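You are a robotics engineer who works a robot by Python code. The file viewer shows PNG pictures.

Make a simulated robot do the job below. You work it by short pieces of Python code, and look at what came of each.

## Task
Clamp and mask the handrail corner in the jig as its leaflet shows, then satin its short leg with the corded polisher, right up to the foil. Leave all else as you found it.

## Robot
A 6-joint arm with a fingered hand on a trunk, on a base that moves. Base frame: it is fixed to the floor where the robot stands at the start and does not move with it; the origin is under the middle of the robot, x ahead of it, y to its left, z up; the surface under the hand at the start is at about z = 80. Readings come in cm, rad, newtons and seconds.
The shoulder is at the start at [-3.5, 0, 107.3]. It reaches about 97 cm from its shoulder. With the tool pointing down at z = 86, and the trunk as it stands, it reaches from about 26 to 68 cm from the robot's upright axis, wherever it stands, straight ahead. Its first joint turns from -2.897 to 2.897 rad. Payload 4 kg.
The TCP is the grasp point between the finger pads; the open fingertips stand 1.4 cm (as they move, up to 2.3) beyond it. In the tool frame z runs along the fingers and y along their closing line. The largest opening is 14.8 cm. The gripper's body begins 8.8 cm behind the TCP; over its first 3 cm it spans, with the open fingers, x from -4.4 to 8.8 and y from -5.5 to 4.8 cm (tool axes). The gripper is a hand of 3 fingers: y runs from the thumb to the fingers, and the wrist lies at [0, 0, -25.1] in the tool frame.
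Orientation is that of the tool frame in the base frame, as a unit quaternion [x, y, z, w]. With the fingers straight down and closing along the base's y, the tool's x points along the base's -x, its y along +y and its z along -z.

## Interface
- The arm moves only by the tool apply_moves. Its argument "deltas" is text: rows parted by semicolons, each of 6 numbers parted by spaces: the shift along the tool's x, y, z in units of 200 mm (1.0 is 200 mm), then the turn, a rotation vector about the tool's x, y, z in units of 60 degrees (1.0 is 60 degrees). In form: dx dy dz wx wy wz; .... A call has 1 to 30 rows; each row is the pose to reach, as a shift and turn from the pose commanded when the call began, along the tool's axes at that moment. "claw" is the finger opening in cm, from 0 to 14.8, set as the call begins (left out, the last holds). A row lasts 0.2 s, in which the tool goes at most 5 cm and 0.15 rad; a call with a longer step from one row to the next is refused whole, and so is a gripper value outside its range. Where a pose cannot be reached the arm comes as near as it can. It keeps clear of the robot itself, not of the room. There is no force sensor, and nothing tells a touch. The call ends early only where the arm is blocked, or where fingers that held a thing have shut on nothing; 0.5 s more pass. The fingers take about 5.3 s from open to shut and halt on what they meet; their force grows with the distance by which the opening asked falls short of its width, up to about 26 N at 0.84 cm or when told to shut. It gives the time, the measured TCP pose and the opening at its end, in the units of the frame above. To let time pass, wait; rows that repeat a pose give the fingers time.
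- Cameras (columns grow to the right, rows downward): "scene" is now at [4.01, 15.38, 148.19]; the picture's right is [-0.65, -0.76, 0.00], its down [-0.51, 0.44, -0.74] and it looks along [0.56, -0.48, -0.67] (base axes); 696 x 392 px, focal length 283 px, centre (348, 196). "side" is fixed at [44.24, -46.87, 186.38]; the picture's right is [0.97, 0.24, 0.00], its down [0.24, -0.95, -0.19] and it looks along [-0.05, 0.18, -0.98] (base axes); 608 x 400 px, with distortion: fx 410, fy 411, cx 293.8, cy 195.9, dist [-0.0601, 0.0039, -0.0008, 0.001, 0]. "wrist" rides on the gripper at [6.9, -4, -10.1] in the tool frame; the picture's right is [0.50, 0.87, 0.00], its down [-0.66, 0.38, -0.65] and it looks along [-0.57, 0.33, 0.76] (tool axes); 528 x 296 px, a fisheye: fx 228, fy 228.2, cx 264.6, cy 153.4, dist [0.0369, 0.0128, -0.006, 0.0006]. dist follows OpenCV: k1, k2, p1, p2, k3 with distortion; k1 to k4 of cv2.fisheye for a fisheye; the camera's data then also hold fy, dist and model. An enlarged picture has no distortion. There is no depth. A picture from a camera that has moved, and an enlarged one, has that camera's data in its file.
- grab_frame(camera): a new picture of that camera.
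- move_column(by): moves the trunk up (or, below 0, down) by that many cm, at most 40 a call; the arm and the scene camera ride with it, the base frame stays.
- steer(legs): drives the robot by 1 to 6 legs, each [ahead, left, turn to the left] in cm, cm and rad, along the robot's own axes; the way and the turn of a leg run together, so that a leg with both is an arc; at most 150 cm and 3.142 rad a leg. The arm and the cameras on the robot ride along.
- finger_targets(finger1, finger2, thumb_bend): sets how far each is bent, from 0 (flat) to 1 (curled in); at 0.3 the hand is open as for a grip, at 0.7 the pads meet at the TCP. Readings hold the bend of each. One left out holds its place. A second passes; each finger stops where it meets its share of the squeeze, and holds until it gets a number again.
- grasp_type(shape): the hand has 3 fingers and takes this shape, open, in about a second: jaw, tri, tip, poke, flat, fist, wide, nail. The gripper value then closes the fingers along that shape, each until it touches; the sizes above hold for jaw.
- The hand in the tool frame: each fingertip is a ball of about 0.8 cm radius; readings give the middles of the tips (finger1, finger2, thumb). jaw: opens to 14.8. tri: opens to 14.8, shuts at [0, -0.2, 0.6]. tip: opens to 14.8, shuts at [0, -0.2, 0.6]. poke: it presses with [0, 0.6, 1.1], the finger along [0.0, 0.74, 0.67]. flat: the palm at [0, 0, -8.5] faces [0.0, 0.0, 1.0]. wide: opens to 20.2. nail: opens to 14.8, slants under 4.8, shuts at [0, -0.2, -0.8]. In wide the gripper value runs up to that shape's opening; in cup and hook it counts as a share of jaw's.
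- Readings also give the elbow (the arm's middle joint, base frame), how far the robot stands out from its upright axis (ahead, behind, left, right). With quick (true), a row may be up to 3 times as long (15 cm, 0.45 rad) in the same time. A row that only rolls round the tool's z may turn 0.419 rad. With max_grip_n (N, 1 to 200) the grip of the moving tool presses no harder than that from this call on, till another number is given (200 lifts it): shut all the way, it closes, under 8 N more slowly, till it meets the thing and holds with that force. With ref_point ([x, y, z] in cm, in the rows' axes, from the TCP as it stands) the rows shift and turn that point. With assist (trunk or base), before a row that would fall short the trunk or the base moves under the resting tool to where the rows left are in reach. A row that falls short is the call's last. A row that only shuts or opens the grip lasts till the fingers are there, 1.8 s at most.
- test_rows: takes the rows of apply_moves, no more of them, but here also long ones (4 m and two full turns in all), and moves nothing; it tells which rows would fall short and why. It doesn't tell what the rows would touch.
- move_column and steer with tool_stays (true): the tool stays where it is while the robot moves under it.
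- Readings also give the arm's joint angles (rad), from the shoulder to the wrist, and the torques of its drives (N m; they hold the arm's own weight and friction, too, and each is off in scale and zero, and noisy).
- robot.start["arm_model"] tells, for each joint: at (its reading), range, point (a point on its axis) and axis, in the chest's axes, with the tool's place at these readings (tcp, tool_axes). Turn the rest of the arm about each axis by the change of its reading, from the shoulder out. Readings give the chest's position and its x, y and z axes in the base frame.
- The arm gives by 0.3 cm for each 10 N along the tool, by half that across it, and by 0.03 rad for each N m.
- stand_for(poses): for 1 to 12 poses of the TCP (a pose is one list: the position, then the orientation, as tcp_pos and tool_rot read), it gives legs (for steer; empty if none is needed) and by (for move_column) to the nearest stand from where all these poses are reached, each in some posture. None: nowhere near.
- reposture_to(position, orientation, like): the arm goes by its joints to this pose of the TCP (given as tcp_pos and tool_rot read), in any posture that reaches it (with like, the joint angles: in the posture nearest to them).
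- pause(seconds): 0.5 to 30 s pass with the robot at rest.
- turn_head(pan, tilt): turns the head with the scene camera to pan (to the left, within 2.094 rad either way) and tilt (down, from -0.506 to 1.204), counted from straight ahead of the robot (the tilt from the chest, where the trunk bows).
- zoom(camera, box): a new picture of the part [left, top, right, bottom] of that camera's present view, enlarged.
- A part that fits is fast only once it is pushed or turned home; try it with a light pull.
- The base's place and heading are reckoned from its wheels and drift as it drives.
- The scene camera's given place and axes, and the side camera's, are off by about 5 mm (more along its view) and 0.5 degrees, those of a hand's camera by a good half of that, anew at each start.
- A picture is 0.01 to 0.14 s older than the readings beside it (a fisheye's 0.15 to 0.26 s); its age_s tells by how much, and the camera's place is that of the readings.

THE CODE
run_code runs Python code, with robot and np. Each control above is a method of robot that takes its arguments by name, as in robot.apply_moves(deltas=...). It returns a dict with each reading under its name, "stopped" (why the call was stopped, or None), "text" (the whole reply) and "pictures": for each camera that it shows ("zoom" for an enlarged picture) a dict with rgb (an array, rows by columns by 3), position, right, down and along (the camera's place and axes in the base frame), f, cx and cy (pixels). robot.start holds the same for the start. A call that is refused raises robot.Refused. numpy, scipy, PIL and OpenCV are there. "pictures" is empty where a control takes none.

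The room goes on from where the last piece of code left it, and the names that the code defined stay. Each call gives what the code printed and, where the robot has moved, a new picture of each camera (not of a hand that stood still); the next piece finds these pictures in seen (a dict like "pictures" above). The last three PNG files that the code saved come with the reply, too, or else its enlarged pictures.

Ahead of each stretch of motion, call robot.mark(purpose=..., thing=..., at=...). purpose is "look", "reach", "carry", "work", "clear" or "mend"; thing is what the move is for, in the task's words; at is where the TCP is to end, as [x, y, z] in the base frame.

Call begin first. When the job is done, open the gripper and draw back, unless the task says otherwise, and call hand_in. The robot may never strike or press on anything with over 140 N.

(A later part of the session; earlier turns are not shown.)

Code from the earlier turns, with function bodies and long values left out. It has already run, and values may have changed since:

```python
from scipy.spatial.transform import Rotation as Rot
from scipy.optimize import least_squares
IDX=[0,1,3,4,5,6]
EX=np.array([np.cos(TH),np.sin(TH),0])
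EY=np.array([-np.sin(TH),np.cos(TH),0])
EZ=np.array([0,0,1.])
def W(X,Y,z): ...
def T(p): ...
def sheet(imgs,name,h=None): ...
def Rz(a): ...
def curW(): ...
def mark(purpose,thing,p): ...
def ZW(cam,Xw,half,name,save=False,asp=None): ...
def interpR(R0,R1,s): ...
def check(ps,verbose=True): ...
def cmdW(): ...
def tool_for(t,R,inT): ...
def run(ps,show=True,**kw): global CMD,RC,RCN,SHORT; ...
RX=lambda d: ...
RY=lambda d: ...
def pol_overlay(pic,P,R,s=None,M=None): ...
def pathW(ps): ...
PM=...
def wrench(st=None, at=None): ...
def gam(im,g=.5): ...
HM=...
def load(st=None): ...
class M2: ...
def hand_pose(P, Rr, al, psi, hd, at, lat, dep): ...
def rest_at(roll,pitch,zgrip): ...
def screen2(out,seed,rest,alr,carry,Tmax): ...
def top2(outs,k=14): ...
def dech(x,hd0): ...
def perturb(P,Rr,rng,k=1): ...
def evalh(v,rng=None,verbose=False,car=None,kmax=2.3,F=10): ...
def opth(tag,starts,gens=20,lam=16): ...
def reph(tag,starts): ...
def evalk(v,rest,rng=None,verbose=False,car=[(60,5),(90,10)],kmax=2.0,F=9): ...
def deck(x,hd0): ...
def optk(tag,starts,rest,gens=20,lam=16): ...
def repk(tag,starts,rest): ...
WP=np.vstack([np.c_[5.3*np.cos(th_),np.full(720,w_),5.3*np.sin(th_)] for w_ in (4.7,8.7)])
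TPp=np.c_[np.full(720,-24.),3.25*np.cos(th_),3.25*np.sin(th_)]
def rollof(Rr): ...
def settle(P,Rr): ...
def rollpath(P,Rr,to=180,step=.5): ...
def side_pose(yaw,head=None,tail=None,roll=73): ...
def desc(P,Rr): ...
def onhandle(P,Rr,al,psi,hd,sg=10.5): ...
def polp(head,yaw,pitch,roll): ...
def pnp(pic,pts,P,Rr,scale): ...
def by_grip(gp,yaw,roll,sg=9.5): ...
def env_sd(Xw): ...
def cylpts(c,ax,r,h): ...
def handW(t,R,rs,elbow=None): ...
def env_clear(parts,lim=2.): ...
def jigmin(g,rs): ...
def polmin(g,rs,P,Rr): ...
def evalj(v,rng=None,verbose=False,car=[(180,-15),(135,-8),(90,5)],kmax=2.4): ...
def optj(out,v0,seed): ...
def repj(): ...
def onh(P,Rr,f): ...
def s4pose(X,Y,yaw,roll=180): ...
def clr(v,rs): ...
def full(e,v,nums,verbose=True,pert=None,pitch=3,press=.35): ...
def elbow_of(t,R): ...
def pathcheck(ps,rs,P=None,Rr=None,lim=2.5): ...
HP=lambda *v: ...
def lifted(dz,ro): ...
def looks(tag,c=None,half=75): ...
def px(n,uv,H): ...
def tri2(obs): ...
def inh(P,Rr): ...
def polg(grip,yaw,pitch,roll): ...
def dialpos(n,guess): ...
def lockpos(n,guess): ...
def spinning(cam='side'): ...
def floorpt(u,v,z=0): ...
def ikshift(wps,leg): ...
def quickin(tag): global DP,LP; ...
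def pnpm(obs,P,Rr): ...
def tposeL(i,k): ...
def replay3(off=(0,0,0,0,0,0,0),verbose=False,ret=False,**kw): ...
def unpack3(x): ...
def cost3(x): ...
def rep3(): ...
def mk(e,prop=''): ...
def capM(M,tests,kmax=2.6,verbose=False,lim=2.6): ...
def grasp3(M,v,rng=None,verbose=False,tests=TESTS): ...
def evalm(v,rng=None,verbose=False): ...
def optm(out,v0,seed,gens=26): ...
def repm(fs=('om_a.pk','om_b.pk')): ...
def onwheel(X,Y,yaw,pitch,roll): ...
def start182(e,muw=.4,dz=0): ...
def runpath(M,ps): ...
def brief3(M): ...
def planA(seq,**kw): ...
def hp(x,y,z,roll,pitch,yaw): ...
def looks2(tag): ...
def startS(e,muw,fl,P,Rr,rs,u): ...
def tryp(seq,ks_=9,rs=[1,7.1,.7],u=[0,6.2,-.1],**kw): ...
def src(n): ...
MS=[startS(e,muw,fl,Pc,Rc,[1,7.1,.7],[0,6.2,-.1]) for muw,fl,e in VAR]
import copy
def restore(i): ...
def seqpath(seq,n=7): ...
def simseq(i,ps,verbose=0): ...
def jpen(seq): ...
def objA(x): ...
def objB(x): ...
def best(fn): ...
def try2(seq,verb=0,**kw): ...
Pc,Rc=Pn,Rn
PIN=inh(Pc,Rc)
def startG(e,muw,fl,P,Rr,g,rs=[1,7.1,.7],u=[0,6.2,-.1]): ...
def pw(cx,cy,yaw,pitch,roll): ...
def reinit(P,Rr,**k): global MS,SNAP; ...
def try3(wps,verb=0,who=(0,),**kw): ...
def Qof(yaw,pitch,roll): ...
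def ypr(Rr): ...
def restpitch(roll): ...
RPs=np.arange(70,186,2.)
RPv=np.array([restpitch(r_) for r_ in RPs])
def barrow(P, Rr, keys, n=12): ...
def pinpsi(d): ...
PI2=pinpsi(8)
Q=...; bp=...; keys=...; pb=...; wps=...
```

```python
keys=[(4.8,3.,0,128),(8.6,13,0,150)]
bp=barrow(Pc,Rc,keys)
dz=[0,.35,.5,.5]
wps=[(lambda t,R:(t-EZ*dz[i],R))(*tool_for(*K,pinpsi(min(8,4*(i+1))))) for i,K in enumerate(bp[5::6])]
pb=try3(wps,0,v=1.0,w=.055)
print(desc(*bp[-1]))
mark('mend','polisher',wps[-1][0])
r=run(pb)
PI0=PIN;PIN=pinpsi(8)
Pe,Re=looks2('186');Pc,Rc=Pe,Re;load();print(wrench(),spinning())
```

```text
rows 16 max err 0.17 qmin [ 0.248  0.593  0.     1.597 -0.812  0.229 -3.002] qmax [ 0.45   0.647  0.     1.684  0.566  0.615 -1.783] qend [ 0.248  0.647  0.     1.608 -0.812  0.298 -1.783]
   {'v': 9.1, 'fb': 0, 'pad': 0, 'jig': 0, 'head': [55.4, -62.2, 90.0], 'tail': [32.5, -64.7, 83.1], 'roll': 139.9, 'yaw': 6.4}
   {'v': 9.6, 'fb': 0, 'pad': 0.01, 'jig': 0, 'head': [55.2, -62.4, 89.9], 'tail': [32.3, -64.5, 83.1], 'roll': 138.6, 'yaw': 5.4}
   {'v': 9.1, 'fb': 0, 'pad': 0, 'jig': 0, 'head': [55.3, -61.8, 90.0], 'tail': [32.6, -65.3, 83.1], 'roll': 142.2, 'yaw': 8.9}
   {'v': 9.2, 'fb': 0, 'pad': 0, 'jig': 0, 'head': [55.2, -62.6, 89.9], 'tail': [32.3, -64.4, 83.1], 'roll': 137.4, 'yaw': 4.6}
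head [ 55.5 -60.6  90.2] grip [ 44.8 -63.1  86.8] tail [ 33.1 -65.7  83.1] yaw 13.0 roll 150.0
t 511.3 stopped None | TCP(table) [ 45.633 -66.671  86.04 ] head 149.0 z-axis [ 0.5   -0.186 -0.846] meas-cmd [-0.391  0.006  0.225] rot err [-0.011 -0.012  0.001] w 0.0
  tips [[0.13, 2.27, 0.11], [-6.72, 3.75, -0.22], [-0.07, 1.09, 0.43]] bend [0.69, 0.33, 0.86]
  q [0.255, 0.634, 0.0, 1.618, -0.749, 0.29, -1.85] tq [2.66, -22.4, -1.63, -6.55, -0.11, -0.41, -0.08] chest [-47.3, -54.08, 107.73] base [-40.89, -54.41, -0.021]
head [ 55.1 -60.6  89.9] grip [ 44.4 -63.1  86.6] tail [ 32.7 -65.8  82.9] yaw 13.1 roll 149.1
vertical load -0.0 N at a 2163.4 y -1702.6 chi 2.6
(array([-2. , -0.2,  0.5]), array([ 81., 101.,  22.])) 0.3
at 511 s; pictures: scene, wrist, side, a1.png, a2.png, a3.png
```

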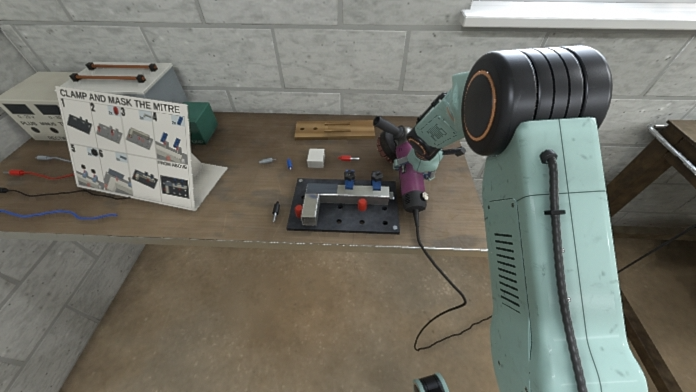

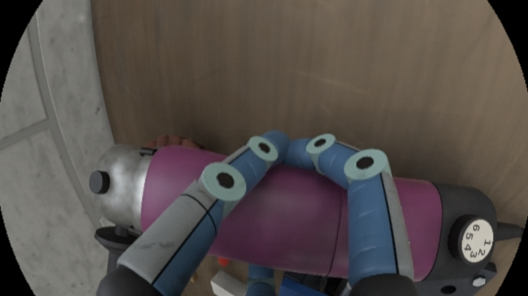

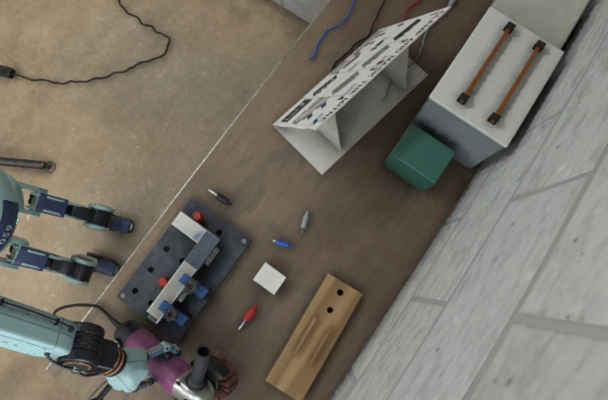

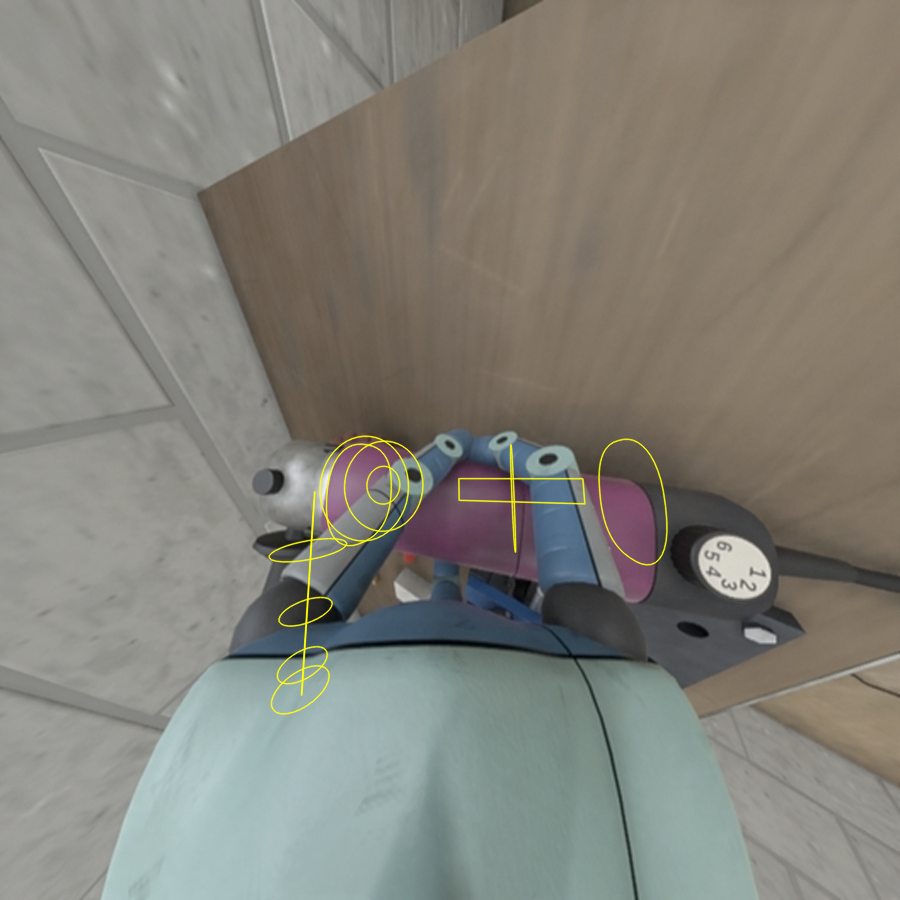

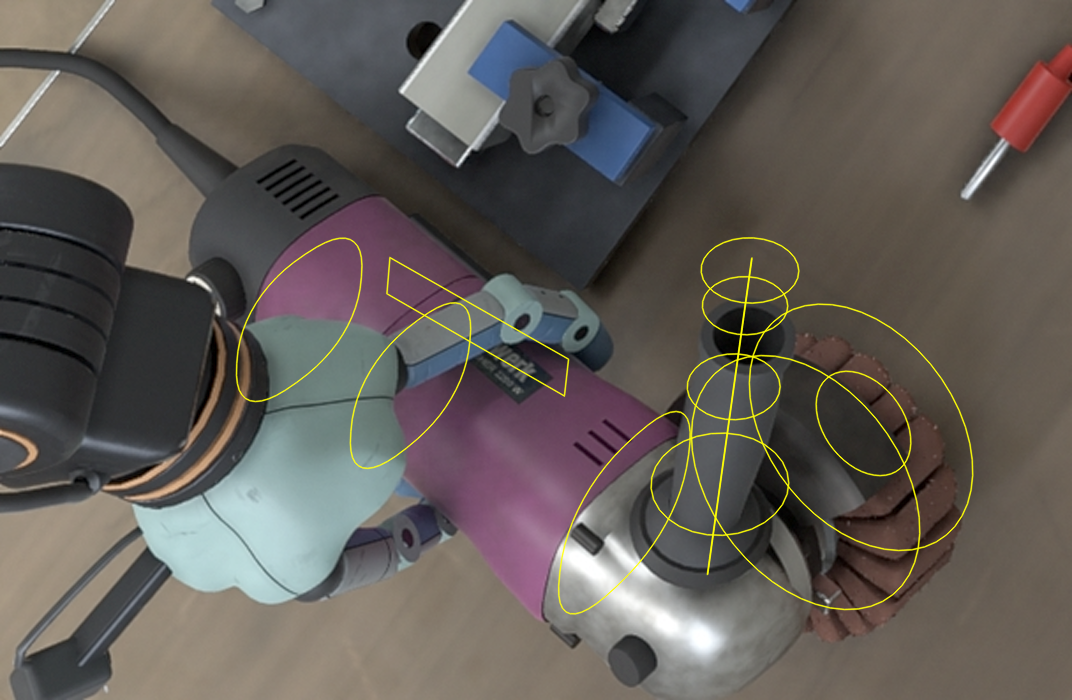

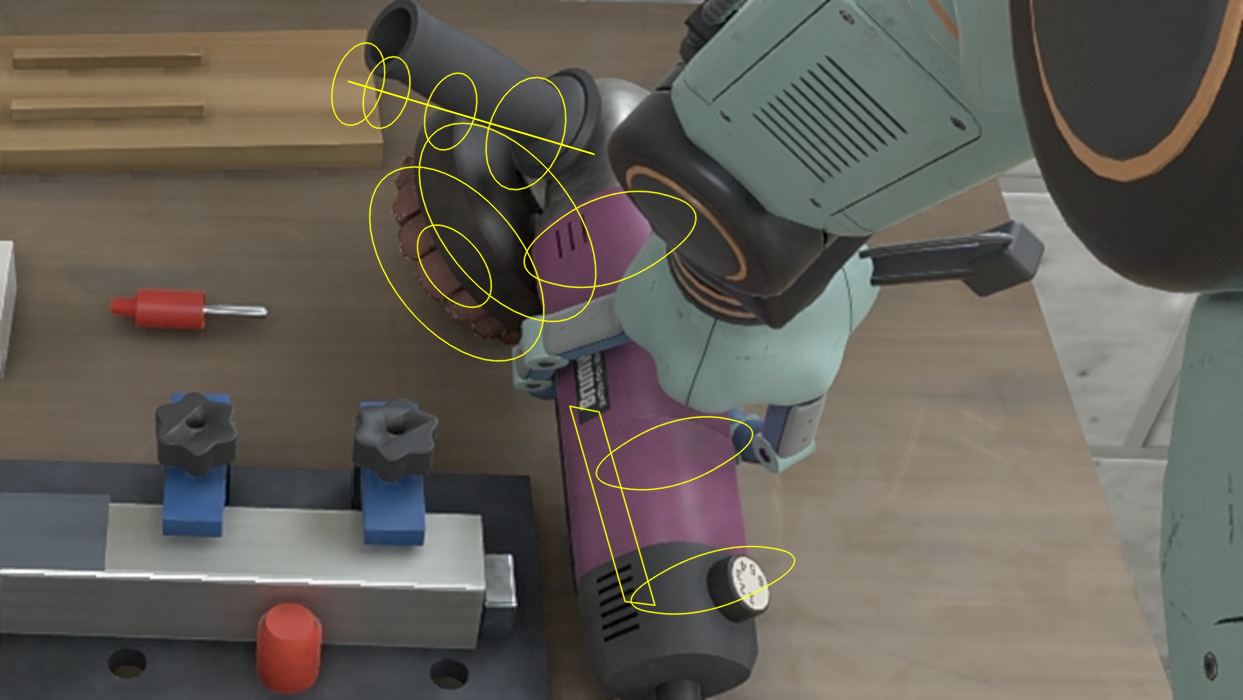

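```python
Pn,Rn=pnpm([('w186','dial',(734,566),900),('w186','lock',(263,481),900),('s186','htop',(747,334),700),('s186','lock',(631,664),700),('c186','dial',(748,585),700),('c186','htop',(391,36),700)],Pe,Re)[:2]
print(desc(Pn,Rn));inh(Pn,Rn);print((Pn+WP@Rn.T)[:,2].min(),(Pn+TPp@Rn.T)[:,2].min())
sheet([gam(pol_overlay('s186',Pn,Rn,700,HM+PM),.8)],'a2');sheet([gam(pol_overlay('c186',Pn,Rn,700,HM+PM),.8)],'a3')
for wc in (1.2,1.9):
    print([(round(r_),round((P+Rr@[-8,wc,0])[2],2)) for r_,P,Rr in rollpath(*settle(*pw(50,-60,0,-14,110))[:2],200)[::16]])
```

```text
res [0.1  0.12 0.16 0.4  0.2  0.21]
head [ 55.  -61.6  90.1] grip [ 44.  -62.4  87. ] tail [ 32.  -63.3  83.6] yaw 4.3 roll 142.1
alpha 128.8 psi -13.6 at -11.0 dep 2.3 tips [[-12.4, -0.4, -4.0], [-10.0, 4.1, 0.8], [-11.2, -0.8, -4.3]]
80.0759616811635 80.46434451404794
[(111, np.float64(85.97)), (119, np.float64(86.32)), (127, np.float64(86.59)), (135, np.float64(86.76)), (143, np.float64(86.83)), (152, np.float64(86.82)), (160, np.float64(86.72)), (168, np.float64(86.58)), (177, np.float64(86.46)), (185, np.float64(86.47)), (193, np.float64(86.61))]
[(111, np.float64(85.73)), (119, np.float64(86.0)), (127, np.float64(86.18)), (135, np.float64(86.28)), (143, np.float64(86.3)), (152, np.float64(86.23)), (160, np.float64(86.09)), (168, np.float64(85.92)), (177, np.float64(85.79)), (185, np.float64(85.81)), (193, np.float64(85.95))]
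at 511 s; pictures: a2.png, a3.png
```

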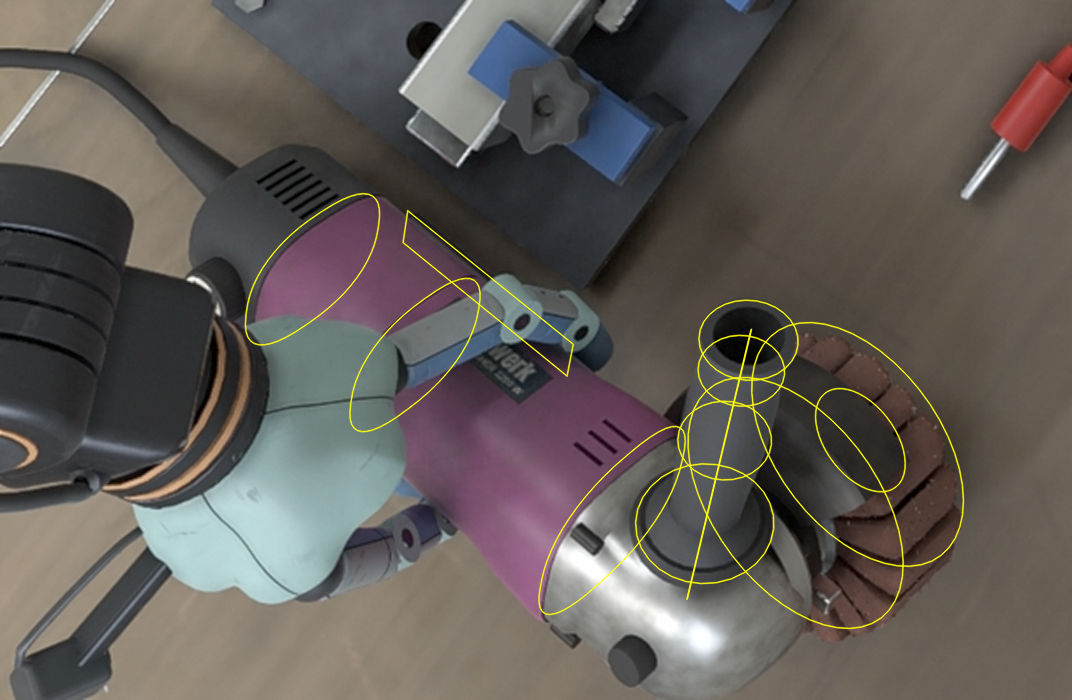

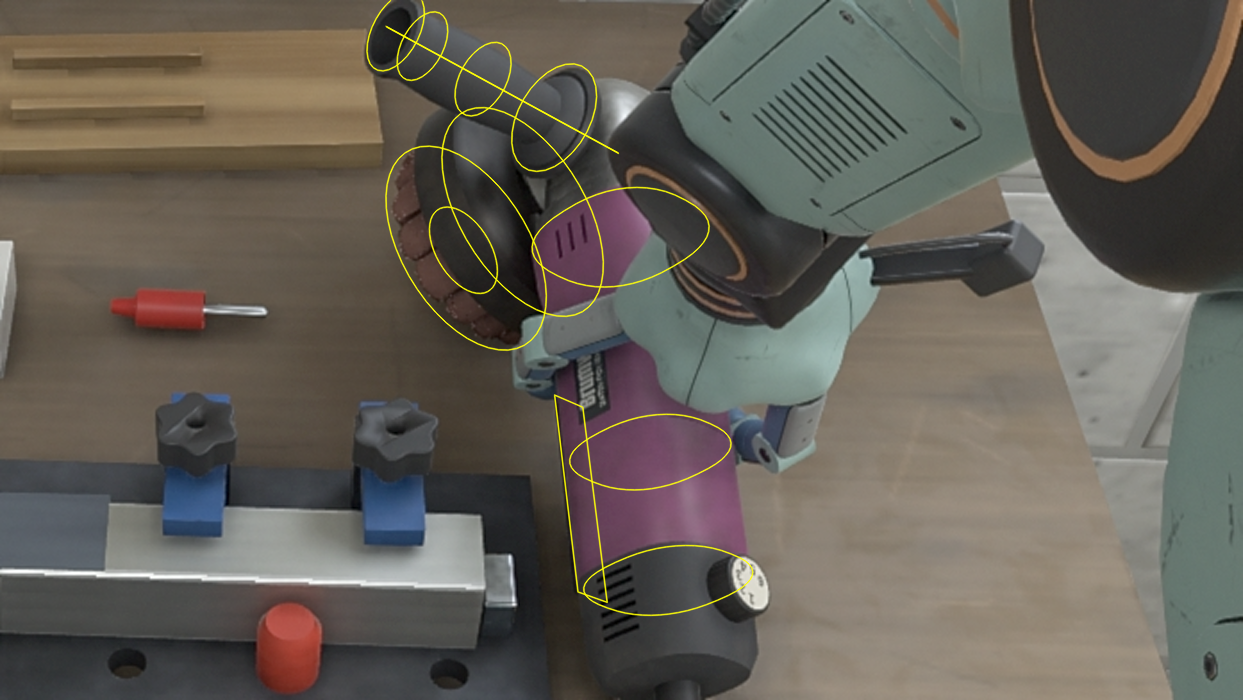

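```python
Pc,Rc=Pn,Rn;PIN=inh(Pc,Rc)
# carry the models along the path just driven, ending at the measured pose
ps=pathW(pb);g1=curW();dP=g1[0]-ps[-1][0];dR=g1[1]@ps[-1][1].T
ps=[(p+dP*(i+1)/len(ps),interpR(R_,dR@R_,(i+1)/len(ps))) for i,(p,R_) in enumerate(ps)]
for i in range(4):
    MS[i].m.geom_friction[MS[i].m.geom('tail').id,0]=[.6,.7,.9,.5][i];simseq(i,ps);print(brief3(MS[i]));MS[i].show()
SNAP=[(copy.copy(M.d),M.u.copy(),M.h,M.share.copy()) for M in MS]
t0_,R0_=curW();CG=R0_.T@(Pc-Rc[:,0]*11.5-t0_);G0=np.r_[T(Pc-Rc[:,0]*11.5),0,0,0];AX0=Rc[:,0].copy()
def hp(x,y,z,roll,pitch,yaw):
    Q=Rz(np.radians(yaw))@RY(pitch)@Rot.from_rotvec(-AX0*np.radians(roll)).as_matrix()@R0_;return W(x,y,z)-Q@CG,Q
print(G0)
for seq in ([(45.5,-62.6,87.3,10,6,2),(47.5,-62.3,87.2,28,6,4),(49,-62.3,87,42,4,4),(49.3,-64.5,86.9,44,3,-3)],[(45,-62.8,87.6,8,8,3),(47,-62.8,87.5,26,8,8),(48.5,-62.5,87,42,4,9),(49,-65.5,86.9,44,3,-2)]):
    ps=seqpath(np.array(seq),6)
    for i in range(4):
        o=simseq(i,ps,3 if i==1 else 0);print('  ',{k:np.round(v,2 if k=='pad' else 1).tolist() for k,v in o.items()})
```

```text
alpha 128.8 psi -13.6 at -11.0 dep 2.3 tips [[-12.4, -0.4, -4.0], [-10.0, 4.1, 0.8], [-11.2, -0.8, -4.3]]
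al127 psi-12 load13 pad-0.00 head [ 55.2 -61.8  90. ] grip [ 44.3 -63.5  86.7] tail [ 32.5 -65.4  83.2] yaw 9.0 roll 142.3
 headz 90.05 roll 142 al 127 psi -11.6 pad -0.00 [[-11.7, -0.9, -4.7], [-9.7, 4.2, 0.6], [-10.3, -1.1, -4.1]] r [1.19, 6.82, 0.56] z [1.2, 0.6, 1.0]
      {'bench-wheel': '10/0.16', 'm0-barrel': '15/0.46', 'd0-d2': '18/0.13', 'm1-barrel': '29/0.47', 'd1-paddle': '16/0.50', 'm2-barrel': '9/0.45'}
al126 psi-12 load15 pad-0.00 head [ 54.9 -61.9  90. ] grip [ 44.  -63.5  86.7] tail [ 32.1 -65.2  83.1] yaw 8.3 roll 141.1
 headz 90.02 roll 141 al 126 psi -11.8 pad -0.00 [[-11.3, -1.0, -4.7], [-9.7, 4.3, 0.4], [-9.9, -1.1, -4.1]] r [1.16, 6.76, 0.6] z [1.2, 0.5, 1.0]
      {'bench-wheel': '8/0.13', 'm0-barrel': '14/0.46', 'd0-d2': '15/0.14', 'm1-barrel': '24/0.48', 'd1-paddle': '10/0.50', 'm2-barrel': '5/0.14'}
al127 psi-11 load16 pad-0.00 head [ 55.  -61.4  90.1] grip [ 44.1 -63.5  86.8] tail [ 32.4 -65.8  83.2] yaw 10.9 roll 143.8
 headz 90.09 roll 144 al 127 psi -11.2 pad -0.00 [[-11.7, -0.8, -4.8], [-9.7, 4.3, 0.5], [-10.3, -1.0, -4.2]] r [1.25, 6.82, 0.49] z [1.2, 0.6, 0.9]
      {'bench-wheel': '8/0.28', 'm0-barrel': '14/0.58', 'd0-d2': '15/0.13', 'm1-barrel': '22/0.36', 'd1-paddle': '7/0.60', 'm2-barrel': '2/0.70'}
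al125 psi-12 load10 pad-0.00 head [ 55.1 -62.2  90. ] grip [ 44.2 -63.5  86.7] tail [ 32.3 -64.9  83.1] yaw 6.7 roll 139.4
 headz 89.96 roll 139 al 125 psi -12.3 pad -0.00 [[-11.5, -1.0, -4.5], [-9.6, 4.1, 0.3], [-10.0, -1.2, -4.0]] r [1.16, 6.61, 0.53] z [1.2, 0.6, 1.0]
      {'tail-bench': '2/0.37', 'bench-wheel': '12/0.08', 'm0-barrel': '12/0.62', 'd0-d2': '14/0.11', 'm1-barrel': '20/0.58', 'd1-paddle': '15/0.46', 'm2-barrel': '5/0.42'}
[ 43.984 -62.408  86.997   0.      0.      0.   ]
   {'v': 0.3, 'fb': 0, 'pad': 0.03, 'jig': 0, 'head': [59.9, -64.7, 90.1], 'tail': [37.2, -68.1, 83.1], 'roll': 162.6, 'yaw': 8.5}
    2 al123 psi-8 load13 pad0.00 head [ 55.4 -61.7  90.1] grip [ 44.6 -63.7  86.7] tail [ 32.8 -65.8  83.1] yaw 10.2 roll 143.0 dep 1.8 v 0 fb 0
    5 al120 psi-5 load13 pad0.00 head [ 56.  -61.7  90.1] grip [ 45.3 -63.8  86.7] tail [ 33.5 -66.2  83.1] yaw 11.3 roll 144.1 dep 1.6 v 0 fb 0
    8 al114 psi-5 load9 pad-0.00 head [ 56.9 -61.4  90.1] grip [ 46.2 -63.8  86.8] tail [ 34.5 -66.5  83.1] yaw 12.8 roll 147.1 dep 1.6 v 0 fb 0
    11 al108 psi-4 load-1 pad-0.00 head [ 57.8 -61.   90.2] grip [ 47.1 -63.8  86.8] tail [ 35.5 -66.8  83.1] yaw 14.4 roll 150.4 dep 1.5 v 0 fb 0
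    14 al103 psi-4 load-10 pad-0.00 head [ 58.4 -60.9  90.2] grip [ 47.9 -63.9  86.8] tail [ 36.3 -67.1  83.1] yaw 15.5 roll 152.2 dep 1.4 v 0 fb 0
    17 al97 psi-4 load-5 pad-0.00 head [ 59.  -60.9  90.2] grip [ 48.5 -64.   86.8] tail [ 37.  -67.4  83.1] yaw 16.6 roll 153.6 dep 1.3 v 0 fb 0
    20 al85 psi-4 load-9 pad-0.00 head [ 59.5 -62.5  90.1] grip [ 48.8 -65.1  86.7] tail [ 37.2 -68.   83.1] yaw 13.9 roll 143.6 dep 1.1 v 0 fb 0
    23 al73 psi-3 load-3 pad-0.00 head [ 59.8 -64.1  89.7] grip [ 49.  -66.3  86.6] tail [ 37.2 -68.7  83.1] yaw 11.6 roll 133.4 dep 0.9 v 1 fb 0
   {'v': 0.9, 'fb': 0, 'pad': 0.0, 'jig': 0, 'head': [59.9, -64.3, 89.6], 'tail': [37.2, -68.8, 83.1], 'roll': 131.8, 'yaw': 11.2}
   {'v': 0.8, 'fb': 0, 'pad': 0.09, 'jig': 0, 'head': [60.1, -63.7, 90.1], 'tail': [37.9, -69.2, 83.1], 'roll': 146.8, 'yaw': 14.0}
   {'v': 0.7, 'fb': 0, 'pad': 0, 'jig': 0, 'head': [59.8, -63.5, 89.9], 'tail': [37.7, -69.9, 83.1], 'roll': 137.0, 'yaw': 16.0}
   {'v': 1.8, 'fb': 0, 'pad': 0.16, 'jig': 0, 'head': [59.6, -65.4, 90.2], 'tail': [37.0, -69.4, 83.1], 'roll': 157.6, 'yaw': 10.2}
    2 al124 psi-8 load16 pad0.02 head [ 55.2 -61.6  90.1] grip [ 44.3 -63.8  86.8] tail [ 32.6 -66.1  83.3] yaw 11.2 roll 143.1 dep 1.8 v 0 fb 0
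    5 al122 psi-4 load16 pad0.11 head [ 55.6 -61.5  90.1] grip [ 44.8 -64.1  87. ] tail [ 33.1 -66.9  83.5] yaw 13.5 roll 144.1 dep 1.6 v 0 fb 0
    8 al115 psi-3 load8 pad-0.00 head [ 56.4 -61.4  90.1] grip [ 45.8 -64.3  86.8] tail [ 34.2 -67.4  83.1] yaw 15.3 roll 146.2 dep 1.3 v 4 fb 0
    11 al109 psi-4 load-6 pad-0.00 head [ 57.3 -61.2  90.2] grip [ 46.8 -64.4  86.8] tail [ 35.3 -67.8  83.1] yaw 16.6 roll 147.9 dep 1.2 v 4 fb 0
    14 al103 psi-5 load-3 pad-0.00 head [ 57.9 -60.9  90.2] grip [ 47.5 -64.3  86.8] tail [ 36.1 -68.   83.1] yaw 18.0 roll 150.5 dep 1.2 v 4 fb 0
    17 al97 psi-5 load-4 pad-0.00 head [ 58.4 -60.5  90.2] grip [ 48.1 -64.2  86.8] tail [ 36.8 -68.2  83.1] yaw 19.6 roll 153.8 dep 1.3 v 4 fb 0
    20 al83 psi-4 load-8 pad0.01 head [ 59.2 -62.6  90. ] grip [ 48.6 -65.7  86.7] tail [ 37.1 -69.   83.1] yaw 16.2 roll 140.8 dep 1.1 v 4 fb 0
    23 al64 psi-4 load3 pad-0.00 head [ 59.7 -65.2  89.2] grip [ 48.8 -67.6  86.3] tail [ 37.  -70.2  83.1] yaw 12.5 roll 123.9 dep 0.5 v 4 fb 0
   {'v': 4.2, 'fb': 0, 'pad': 0.15, 'jig': 0, 'head': [59.7, -65.6, 88.9], 'tail': [36.9, -70.3, 83.1], 'roll': 120.6, 'yaw': 11.7}
   {'v': 1.4, 'fb': 0, 'pad': 0.2, 'jig': 0, 'head': [59.8, -64.5, 90.2], 'tail': [37.8, -70.9, 83.1], 'roll': 154.4, 'yaw': 16.2}
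   {'v': 3.5, 'fb': 0, 'pad': 0.06, 'jig': 0, 'head': [59.7, -66.1, 88.6], 'tail': [36.7, -70.2, 83.1], 'roll': 117.1, 'yaw': 10.1}
at 511 s; pictures: none, as the robot has not moved
```

```python
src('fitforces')
def benchforces(P,Rr,com=(-8,1.5,0.3)):
    A=P+WP@Rr.T;B=P+TPp@Rr.T;a=A[A[:,2].argmin()];b=B[B[:,2].argmin()];c=P+Rr@np.array(com);t=curW()[0];F,M=wrench();F=W(*F)-W(0,0,0);M=W(*M)-W(0,0,0)
    g=-EZ*23.5;F=F-g;M=M-np.cross(c-t,g);wl=Rr[:,1]*[1,1,0];wl/=np.linalg.norm(wl)
    cols=[(a,EZ),(a,wl),(b,EZ),(b,EX),(b,EY)];J=np.array([np.r_[d/2.5,np.cross(p-t,d)/30] for p,d in cols]).T;y=np.r_[F/2.5,M/30];x=np.linalg.lstsq(J,y,rcond=None)[0]
    print('wheel',T(a).round(1),'N %.1f lat %.1f'%tuple(x[:2]),'tail',T(b).round(1),'N %.1f x %.1f y %.1f'%tuple(x[2:]),'res',(J@x-y).round(1))
benchforces(Pc,Rc)
ZW('scene',Pc-Rc[:,0]*23,35,'c186t');ZW('side',Pc-Rc[:,0]*23,35,'s186t');sheet([gam(pol_overlay('c186t',Pc,Rc,600,HM+PM),.7)],'a1');sheet([gam(pol_overlay('s186t',Pc,Rc,600,HM+PM),.7)],'a2')
```

```text
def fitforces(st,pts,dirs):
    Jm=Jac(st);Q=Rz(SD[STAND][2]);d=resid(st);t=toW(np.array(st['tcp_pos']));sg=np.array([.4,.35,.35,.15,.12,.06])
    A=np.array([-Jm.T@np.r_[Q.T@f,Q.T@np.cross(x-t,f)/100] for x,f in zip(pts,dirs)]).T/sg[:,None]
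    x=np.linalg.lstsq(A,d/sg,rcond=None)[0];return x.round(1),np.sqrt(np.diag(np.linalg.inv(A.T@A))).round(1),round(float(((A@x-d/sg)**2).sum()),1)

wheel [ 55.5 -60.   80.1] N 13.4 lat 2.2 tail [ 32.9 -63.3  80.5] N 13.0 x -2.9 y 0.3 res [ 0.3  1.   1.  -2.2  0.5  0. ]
at 511 s; pictures: a1.png, a2.png
```

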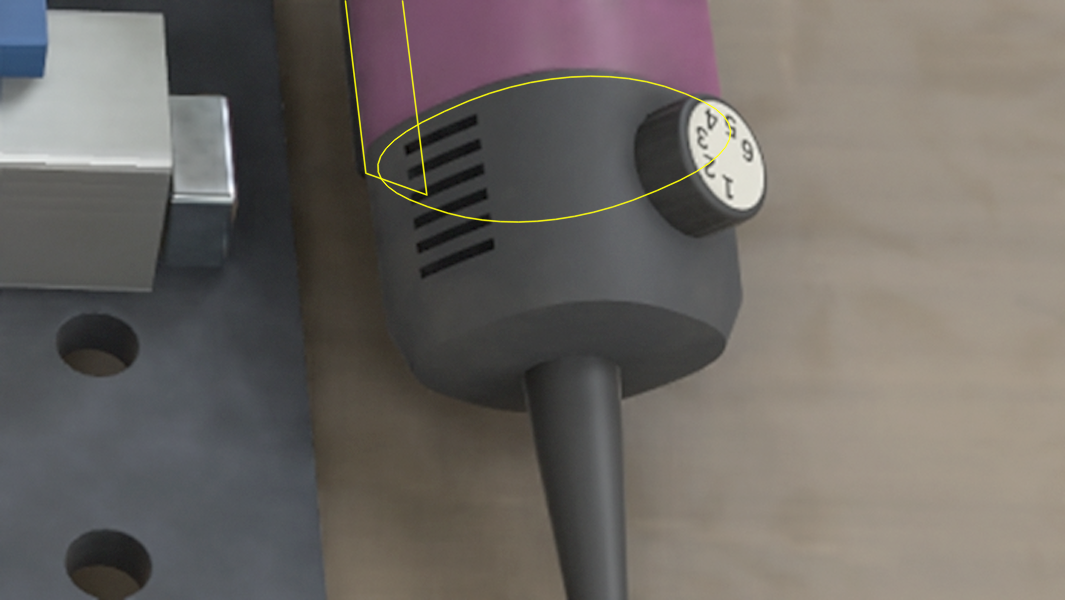

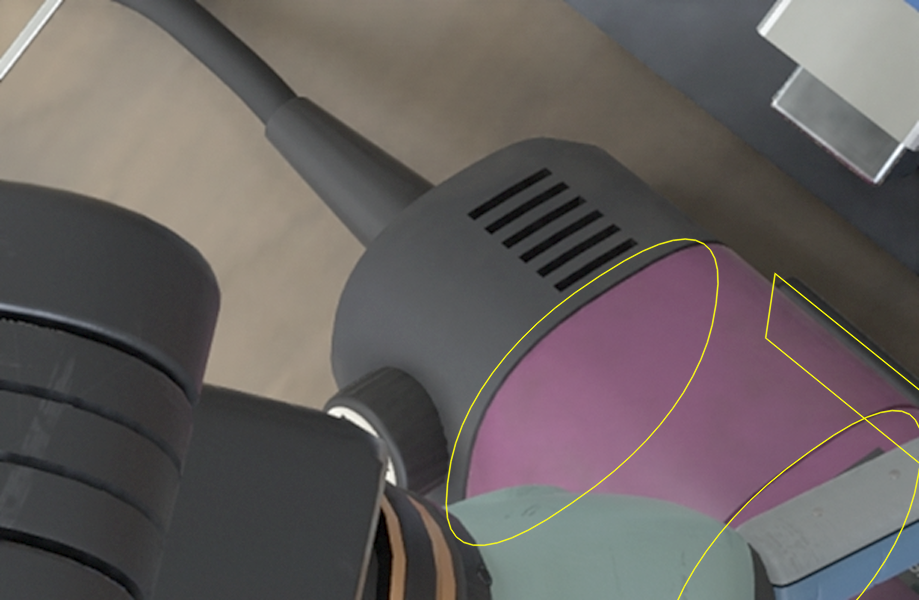

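```python
PIm=((PIN[0]+PI2[0])/2,interpR(PIN[1],PI2[1],.5));PIsave=PIN;PIN=PIm;PIm2=pinpsi(3);PIN=PIsave
bp=barrow(Pc,Rc,[(1.2,9,2.6,145),(3.2,17,2.3,150)])
for K in bp[11::12]: print(desc(*K))
wps=[tool_for(*K,PIm2) for K in bp[11::12]]
for w_ in wps: print(T(w_[0]+w_[1]@CG).round(2),np.degrees(T(Rot.from_matrix(w_[1]@R0_.T).as_rotvec())).round(1))
print('cmd now',T(cmdW()[0]+cmdW()[1]@CG).round(2))
pb=try3(wps,0,v=.8,w=.045)
```

```text
head [ 56.5 -61.3  90.1] grip [ 45.5 -63.1  87.3] tail [ 33.5 -65.   84.2] yaw 9.0 roll 145.0
head [ 58.3 -60.8  90.2] grip [ 47.6 -64.1  87.2] tail [ 36.1 -67.6  84. ] yaw 17.0 roll 150.0
[ 45.32 -62.75  87.57] [-0.1  5.2 -0.1]
[ 47.43 -63.76  87.5 ] [-5.   3.6  6.4]
cmd now [ 44.4  -62.39  86.71]
rows 9 max err 0.00 qmin [ 0.253  0.651  0.     1.41  -0.732  0.315 -2.269] qmax [ 0.277  0.716  0.     1.588 -0.463  0.433 -1.869] qend [ 0.277  0.716  0.     1.41  -0.506  0.421 -2.269]
   {'v': 0.8, 'fb': 0, 'pad': 0, 'jig': 0, 'head': [58.2, -61.3, 90.1], 'tail': [36.2, -68.8, 84.2], 'roll': 146.4, 'yaw': 18.7}
   {'v': 0.3, 'fb': 0, 'pad': 0, 'jig': 0, 'head': [58.0, -61.6, 90.1], 'tail': [35.9, -68.6, 84.1], 'roll': 144.6, 'yaw': 17.5}
   {'v': 1.0, 'fb': 0, 'pad': 0, 'jig': 0, 'head': [58.1, -61.1, 90.2], 'tail': [36.2, -69.0, 84.2], 'roll': 147.0, 'yaw': 19.7}
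   {'v': 0.4, 'fb': 0, 'pad': 0, 'jig': 0, 'head': [58.2, -61.8, 90.1], 'tail': [35.9, -68.4, 84.1], 'roll': 143.8, 'yaw': 16.6}
at 511 s; pictures: none, as the robot has not moved
```

```python
mark('mend','polisher',wps[-1][0])
r=run(pb)
PIN=PIm2
Pe,Re=looks2('187');Pc,Rc=Pe,Re;load();print(wrench(),spinning());benchforces(Pe,Re)
```

```text
t 513.3 stopped None | TCP(table) [ 49.458 -67.885  86.94 ] head 159.6 z-axis [ 0.464 -0.205 -0.862] meas-cmd [-0.033 -0.003  0.152] rot err [-0.005 -0.    -0.008] w 0.0
  tips [[0.13, 2.45, 0.09], [-6.72, 3.75, -0.22], [0.03, 1.21, 0.5]] bend [0.69, 0.33, 0.87]
  q [0.274, 0.71, 0.0, 1.417, -0.506, 0.422, -2.276] tq [5.38, -31.18, -1.58, -11.08, -0.58, -1.18, 0.12] chest [-47.22, -54.23, 107.7] base [-40.89, -54.42, -0.021]
head [ 58.2 -60.8  90.3] grip [ 47.6 -64.1  87.4] tail [ 36.  -67.7  84.3] yaw 17.4 roll 150.0
vertical load -11.6 N at a -7.4 y -5.9 chi 45.6
(array([ -2.9,   2.9, -10.8]), array([20., 28., 24.])) 0.3
wheel [ 58.2 -60.5  80.1] N 10.2 lat 4.3 tail [ 36.8 -67.5  81.1] N 4.0 x -4.0 y 0.7 res [ 0.1  0.9  0.6 -1.6  0.1  0.1]
at 513 s; pictures: scene, wrist, side, a1.png, a2.png, a3.png
```

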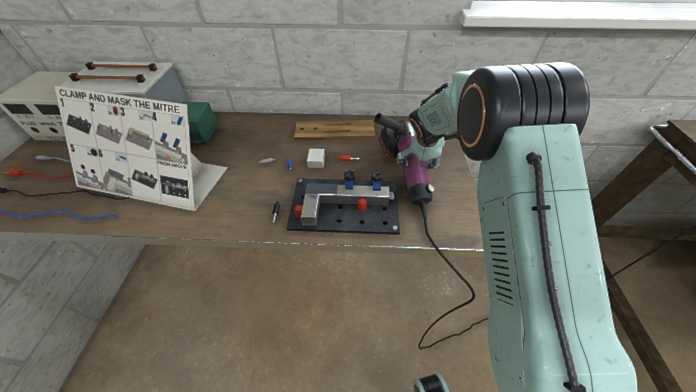

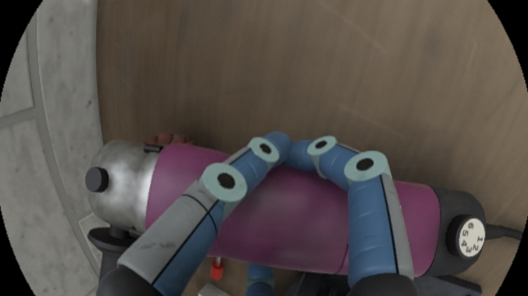

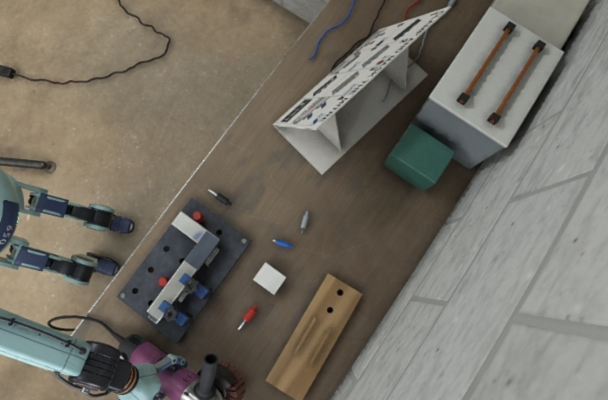

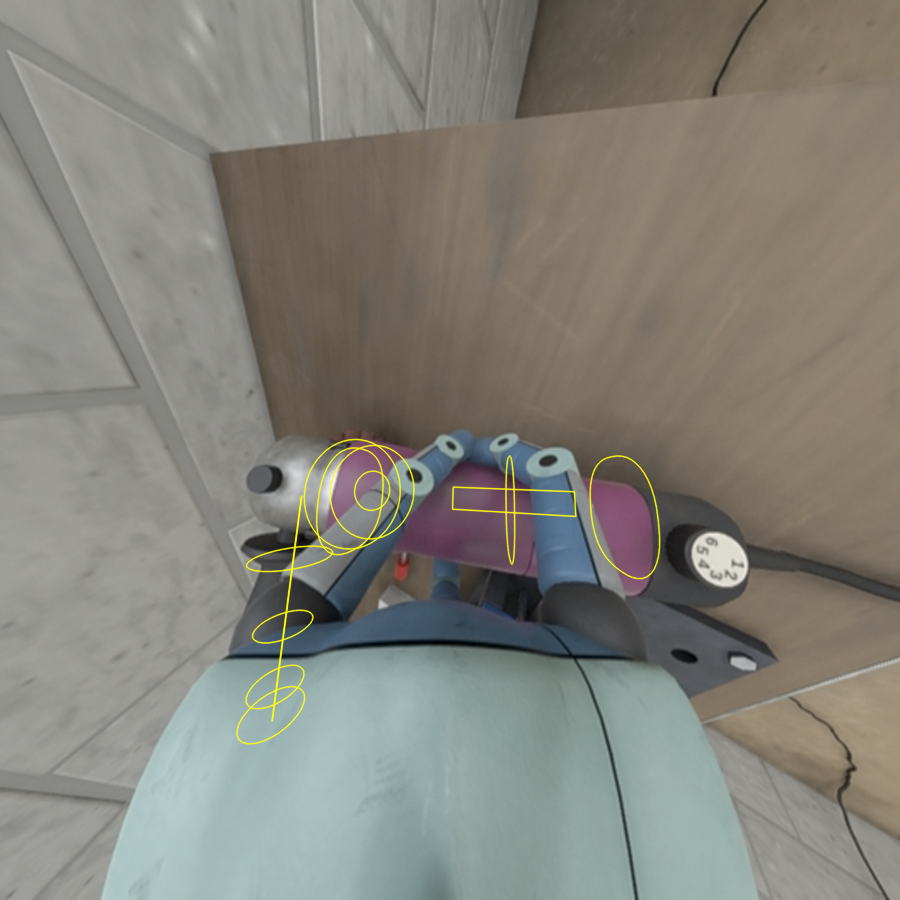

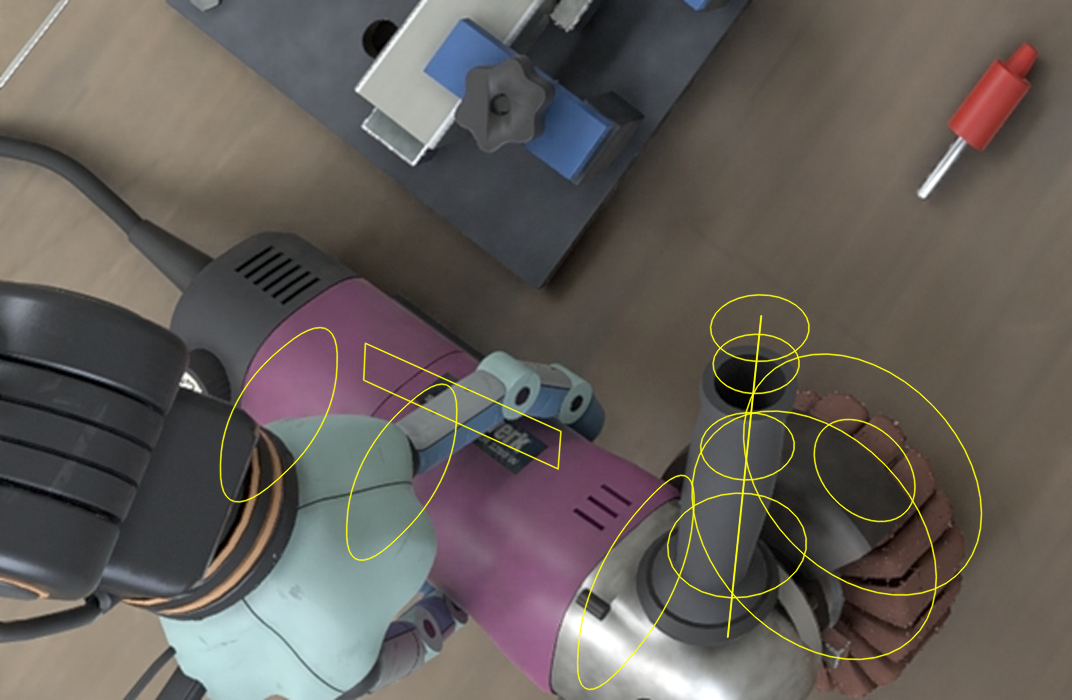

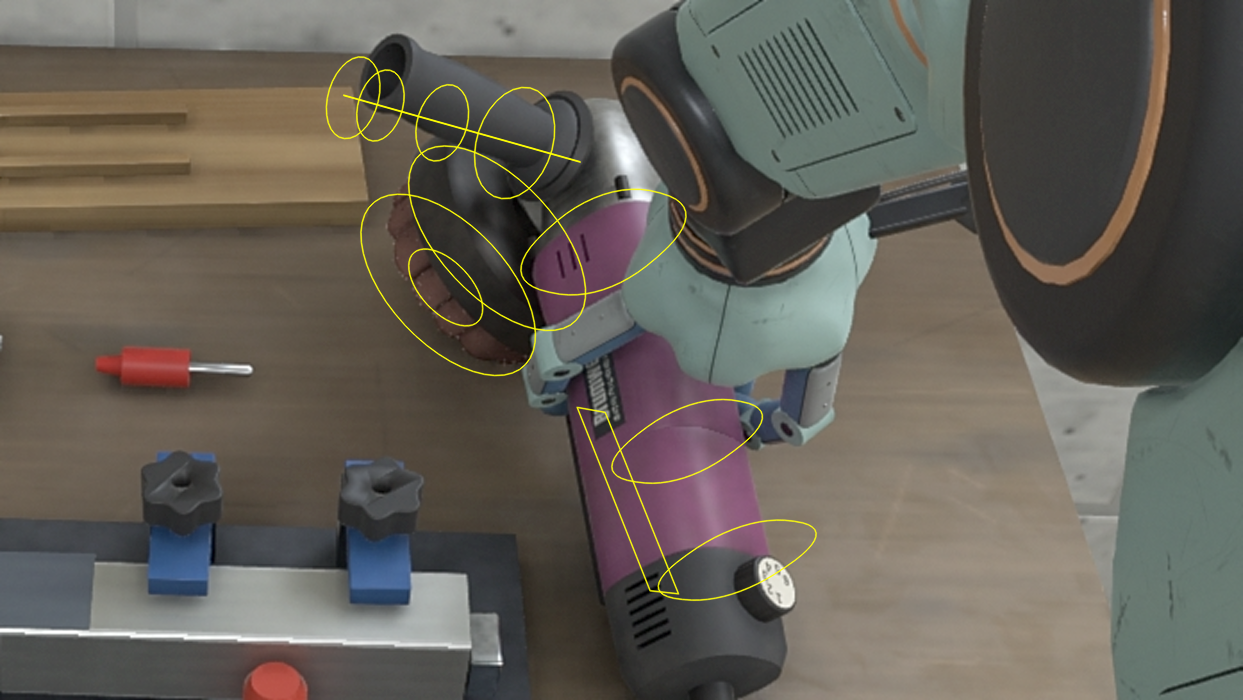

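```python
Pn,Rn=pnpm([('w187','dial',(719,560),900),('w187','lock',(259,479),900),('s187','htop',(750,376),700),('c187','dial',(774,583),700),('c187','htop',(386,70),700)],Pe,Re)[:2]
print(desc(Pn,Rn));PIN=inh(Pn,Rn);print((Pn+WP@Rn.T)[:,2].min(),(Pn+TPp@Rn.T)[:,2].min());Pc,Rc=Pn,Rn;benchforces(Pc,Rc)
sheet([gam(pol_overlay('s187',Pn,Rn,700,HM+PM),.8)],'a2');sheet([gam(pol_overlay('c187',Pn,Rn,700,HM+PM),.8)],'a3')
def hparams(P,Rr,g=None):
    t,R=g or curW()
    def f(x):
        p,Q=hand_pose(P,Rr,*x);return np.r_[p-t,20*Rot.from_matrix(Q@R.T).as_rotvec()]
    return least_squares(f,[120,0,120,-11,0,2]).x.round(1)
print(hparams(Pc,Rc))
```

```text
res [0.04 0.1  0.18 0.16 0.03]
head [ 57.7 -62.5  90.3] grip [ 46.7 -63.9  87. ] tail [ 34.8 -65.5  83.5] yaw 7.6 roll 145.9
alpha 130.3 psi -9.9 at -9.7 dep 1.9 tips [[-11.6, -0.7, -3.7], [-9.7, 3.9, 1.1], [-10.4, -1.0, -4.1]]
80.15609160464805 80.3974792084236
wheel [ 57.9 -61.4  80.2] N 9.6 lat 4.1 tail [ 35.7 -65.4  80.4] N 4.6 x -4.3 y 1.0 res [ 0.2  0.8  0.6 -1.4  0.3  0. ]
[130.3  -9.9 117.6  -9.7  -4.    1.9]
at 513 s; pictures: a2.png, a3.png
```

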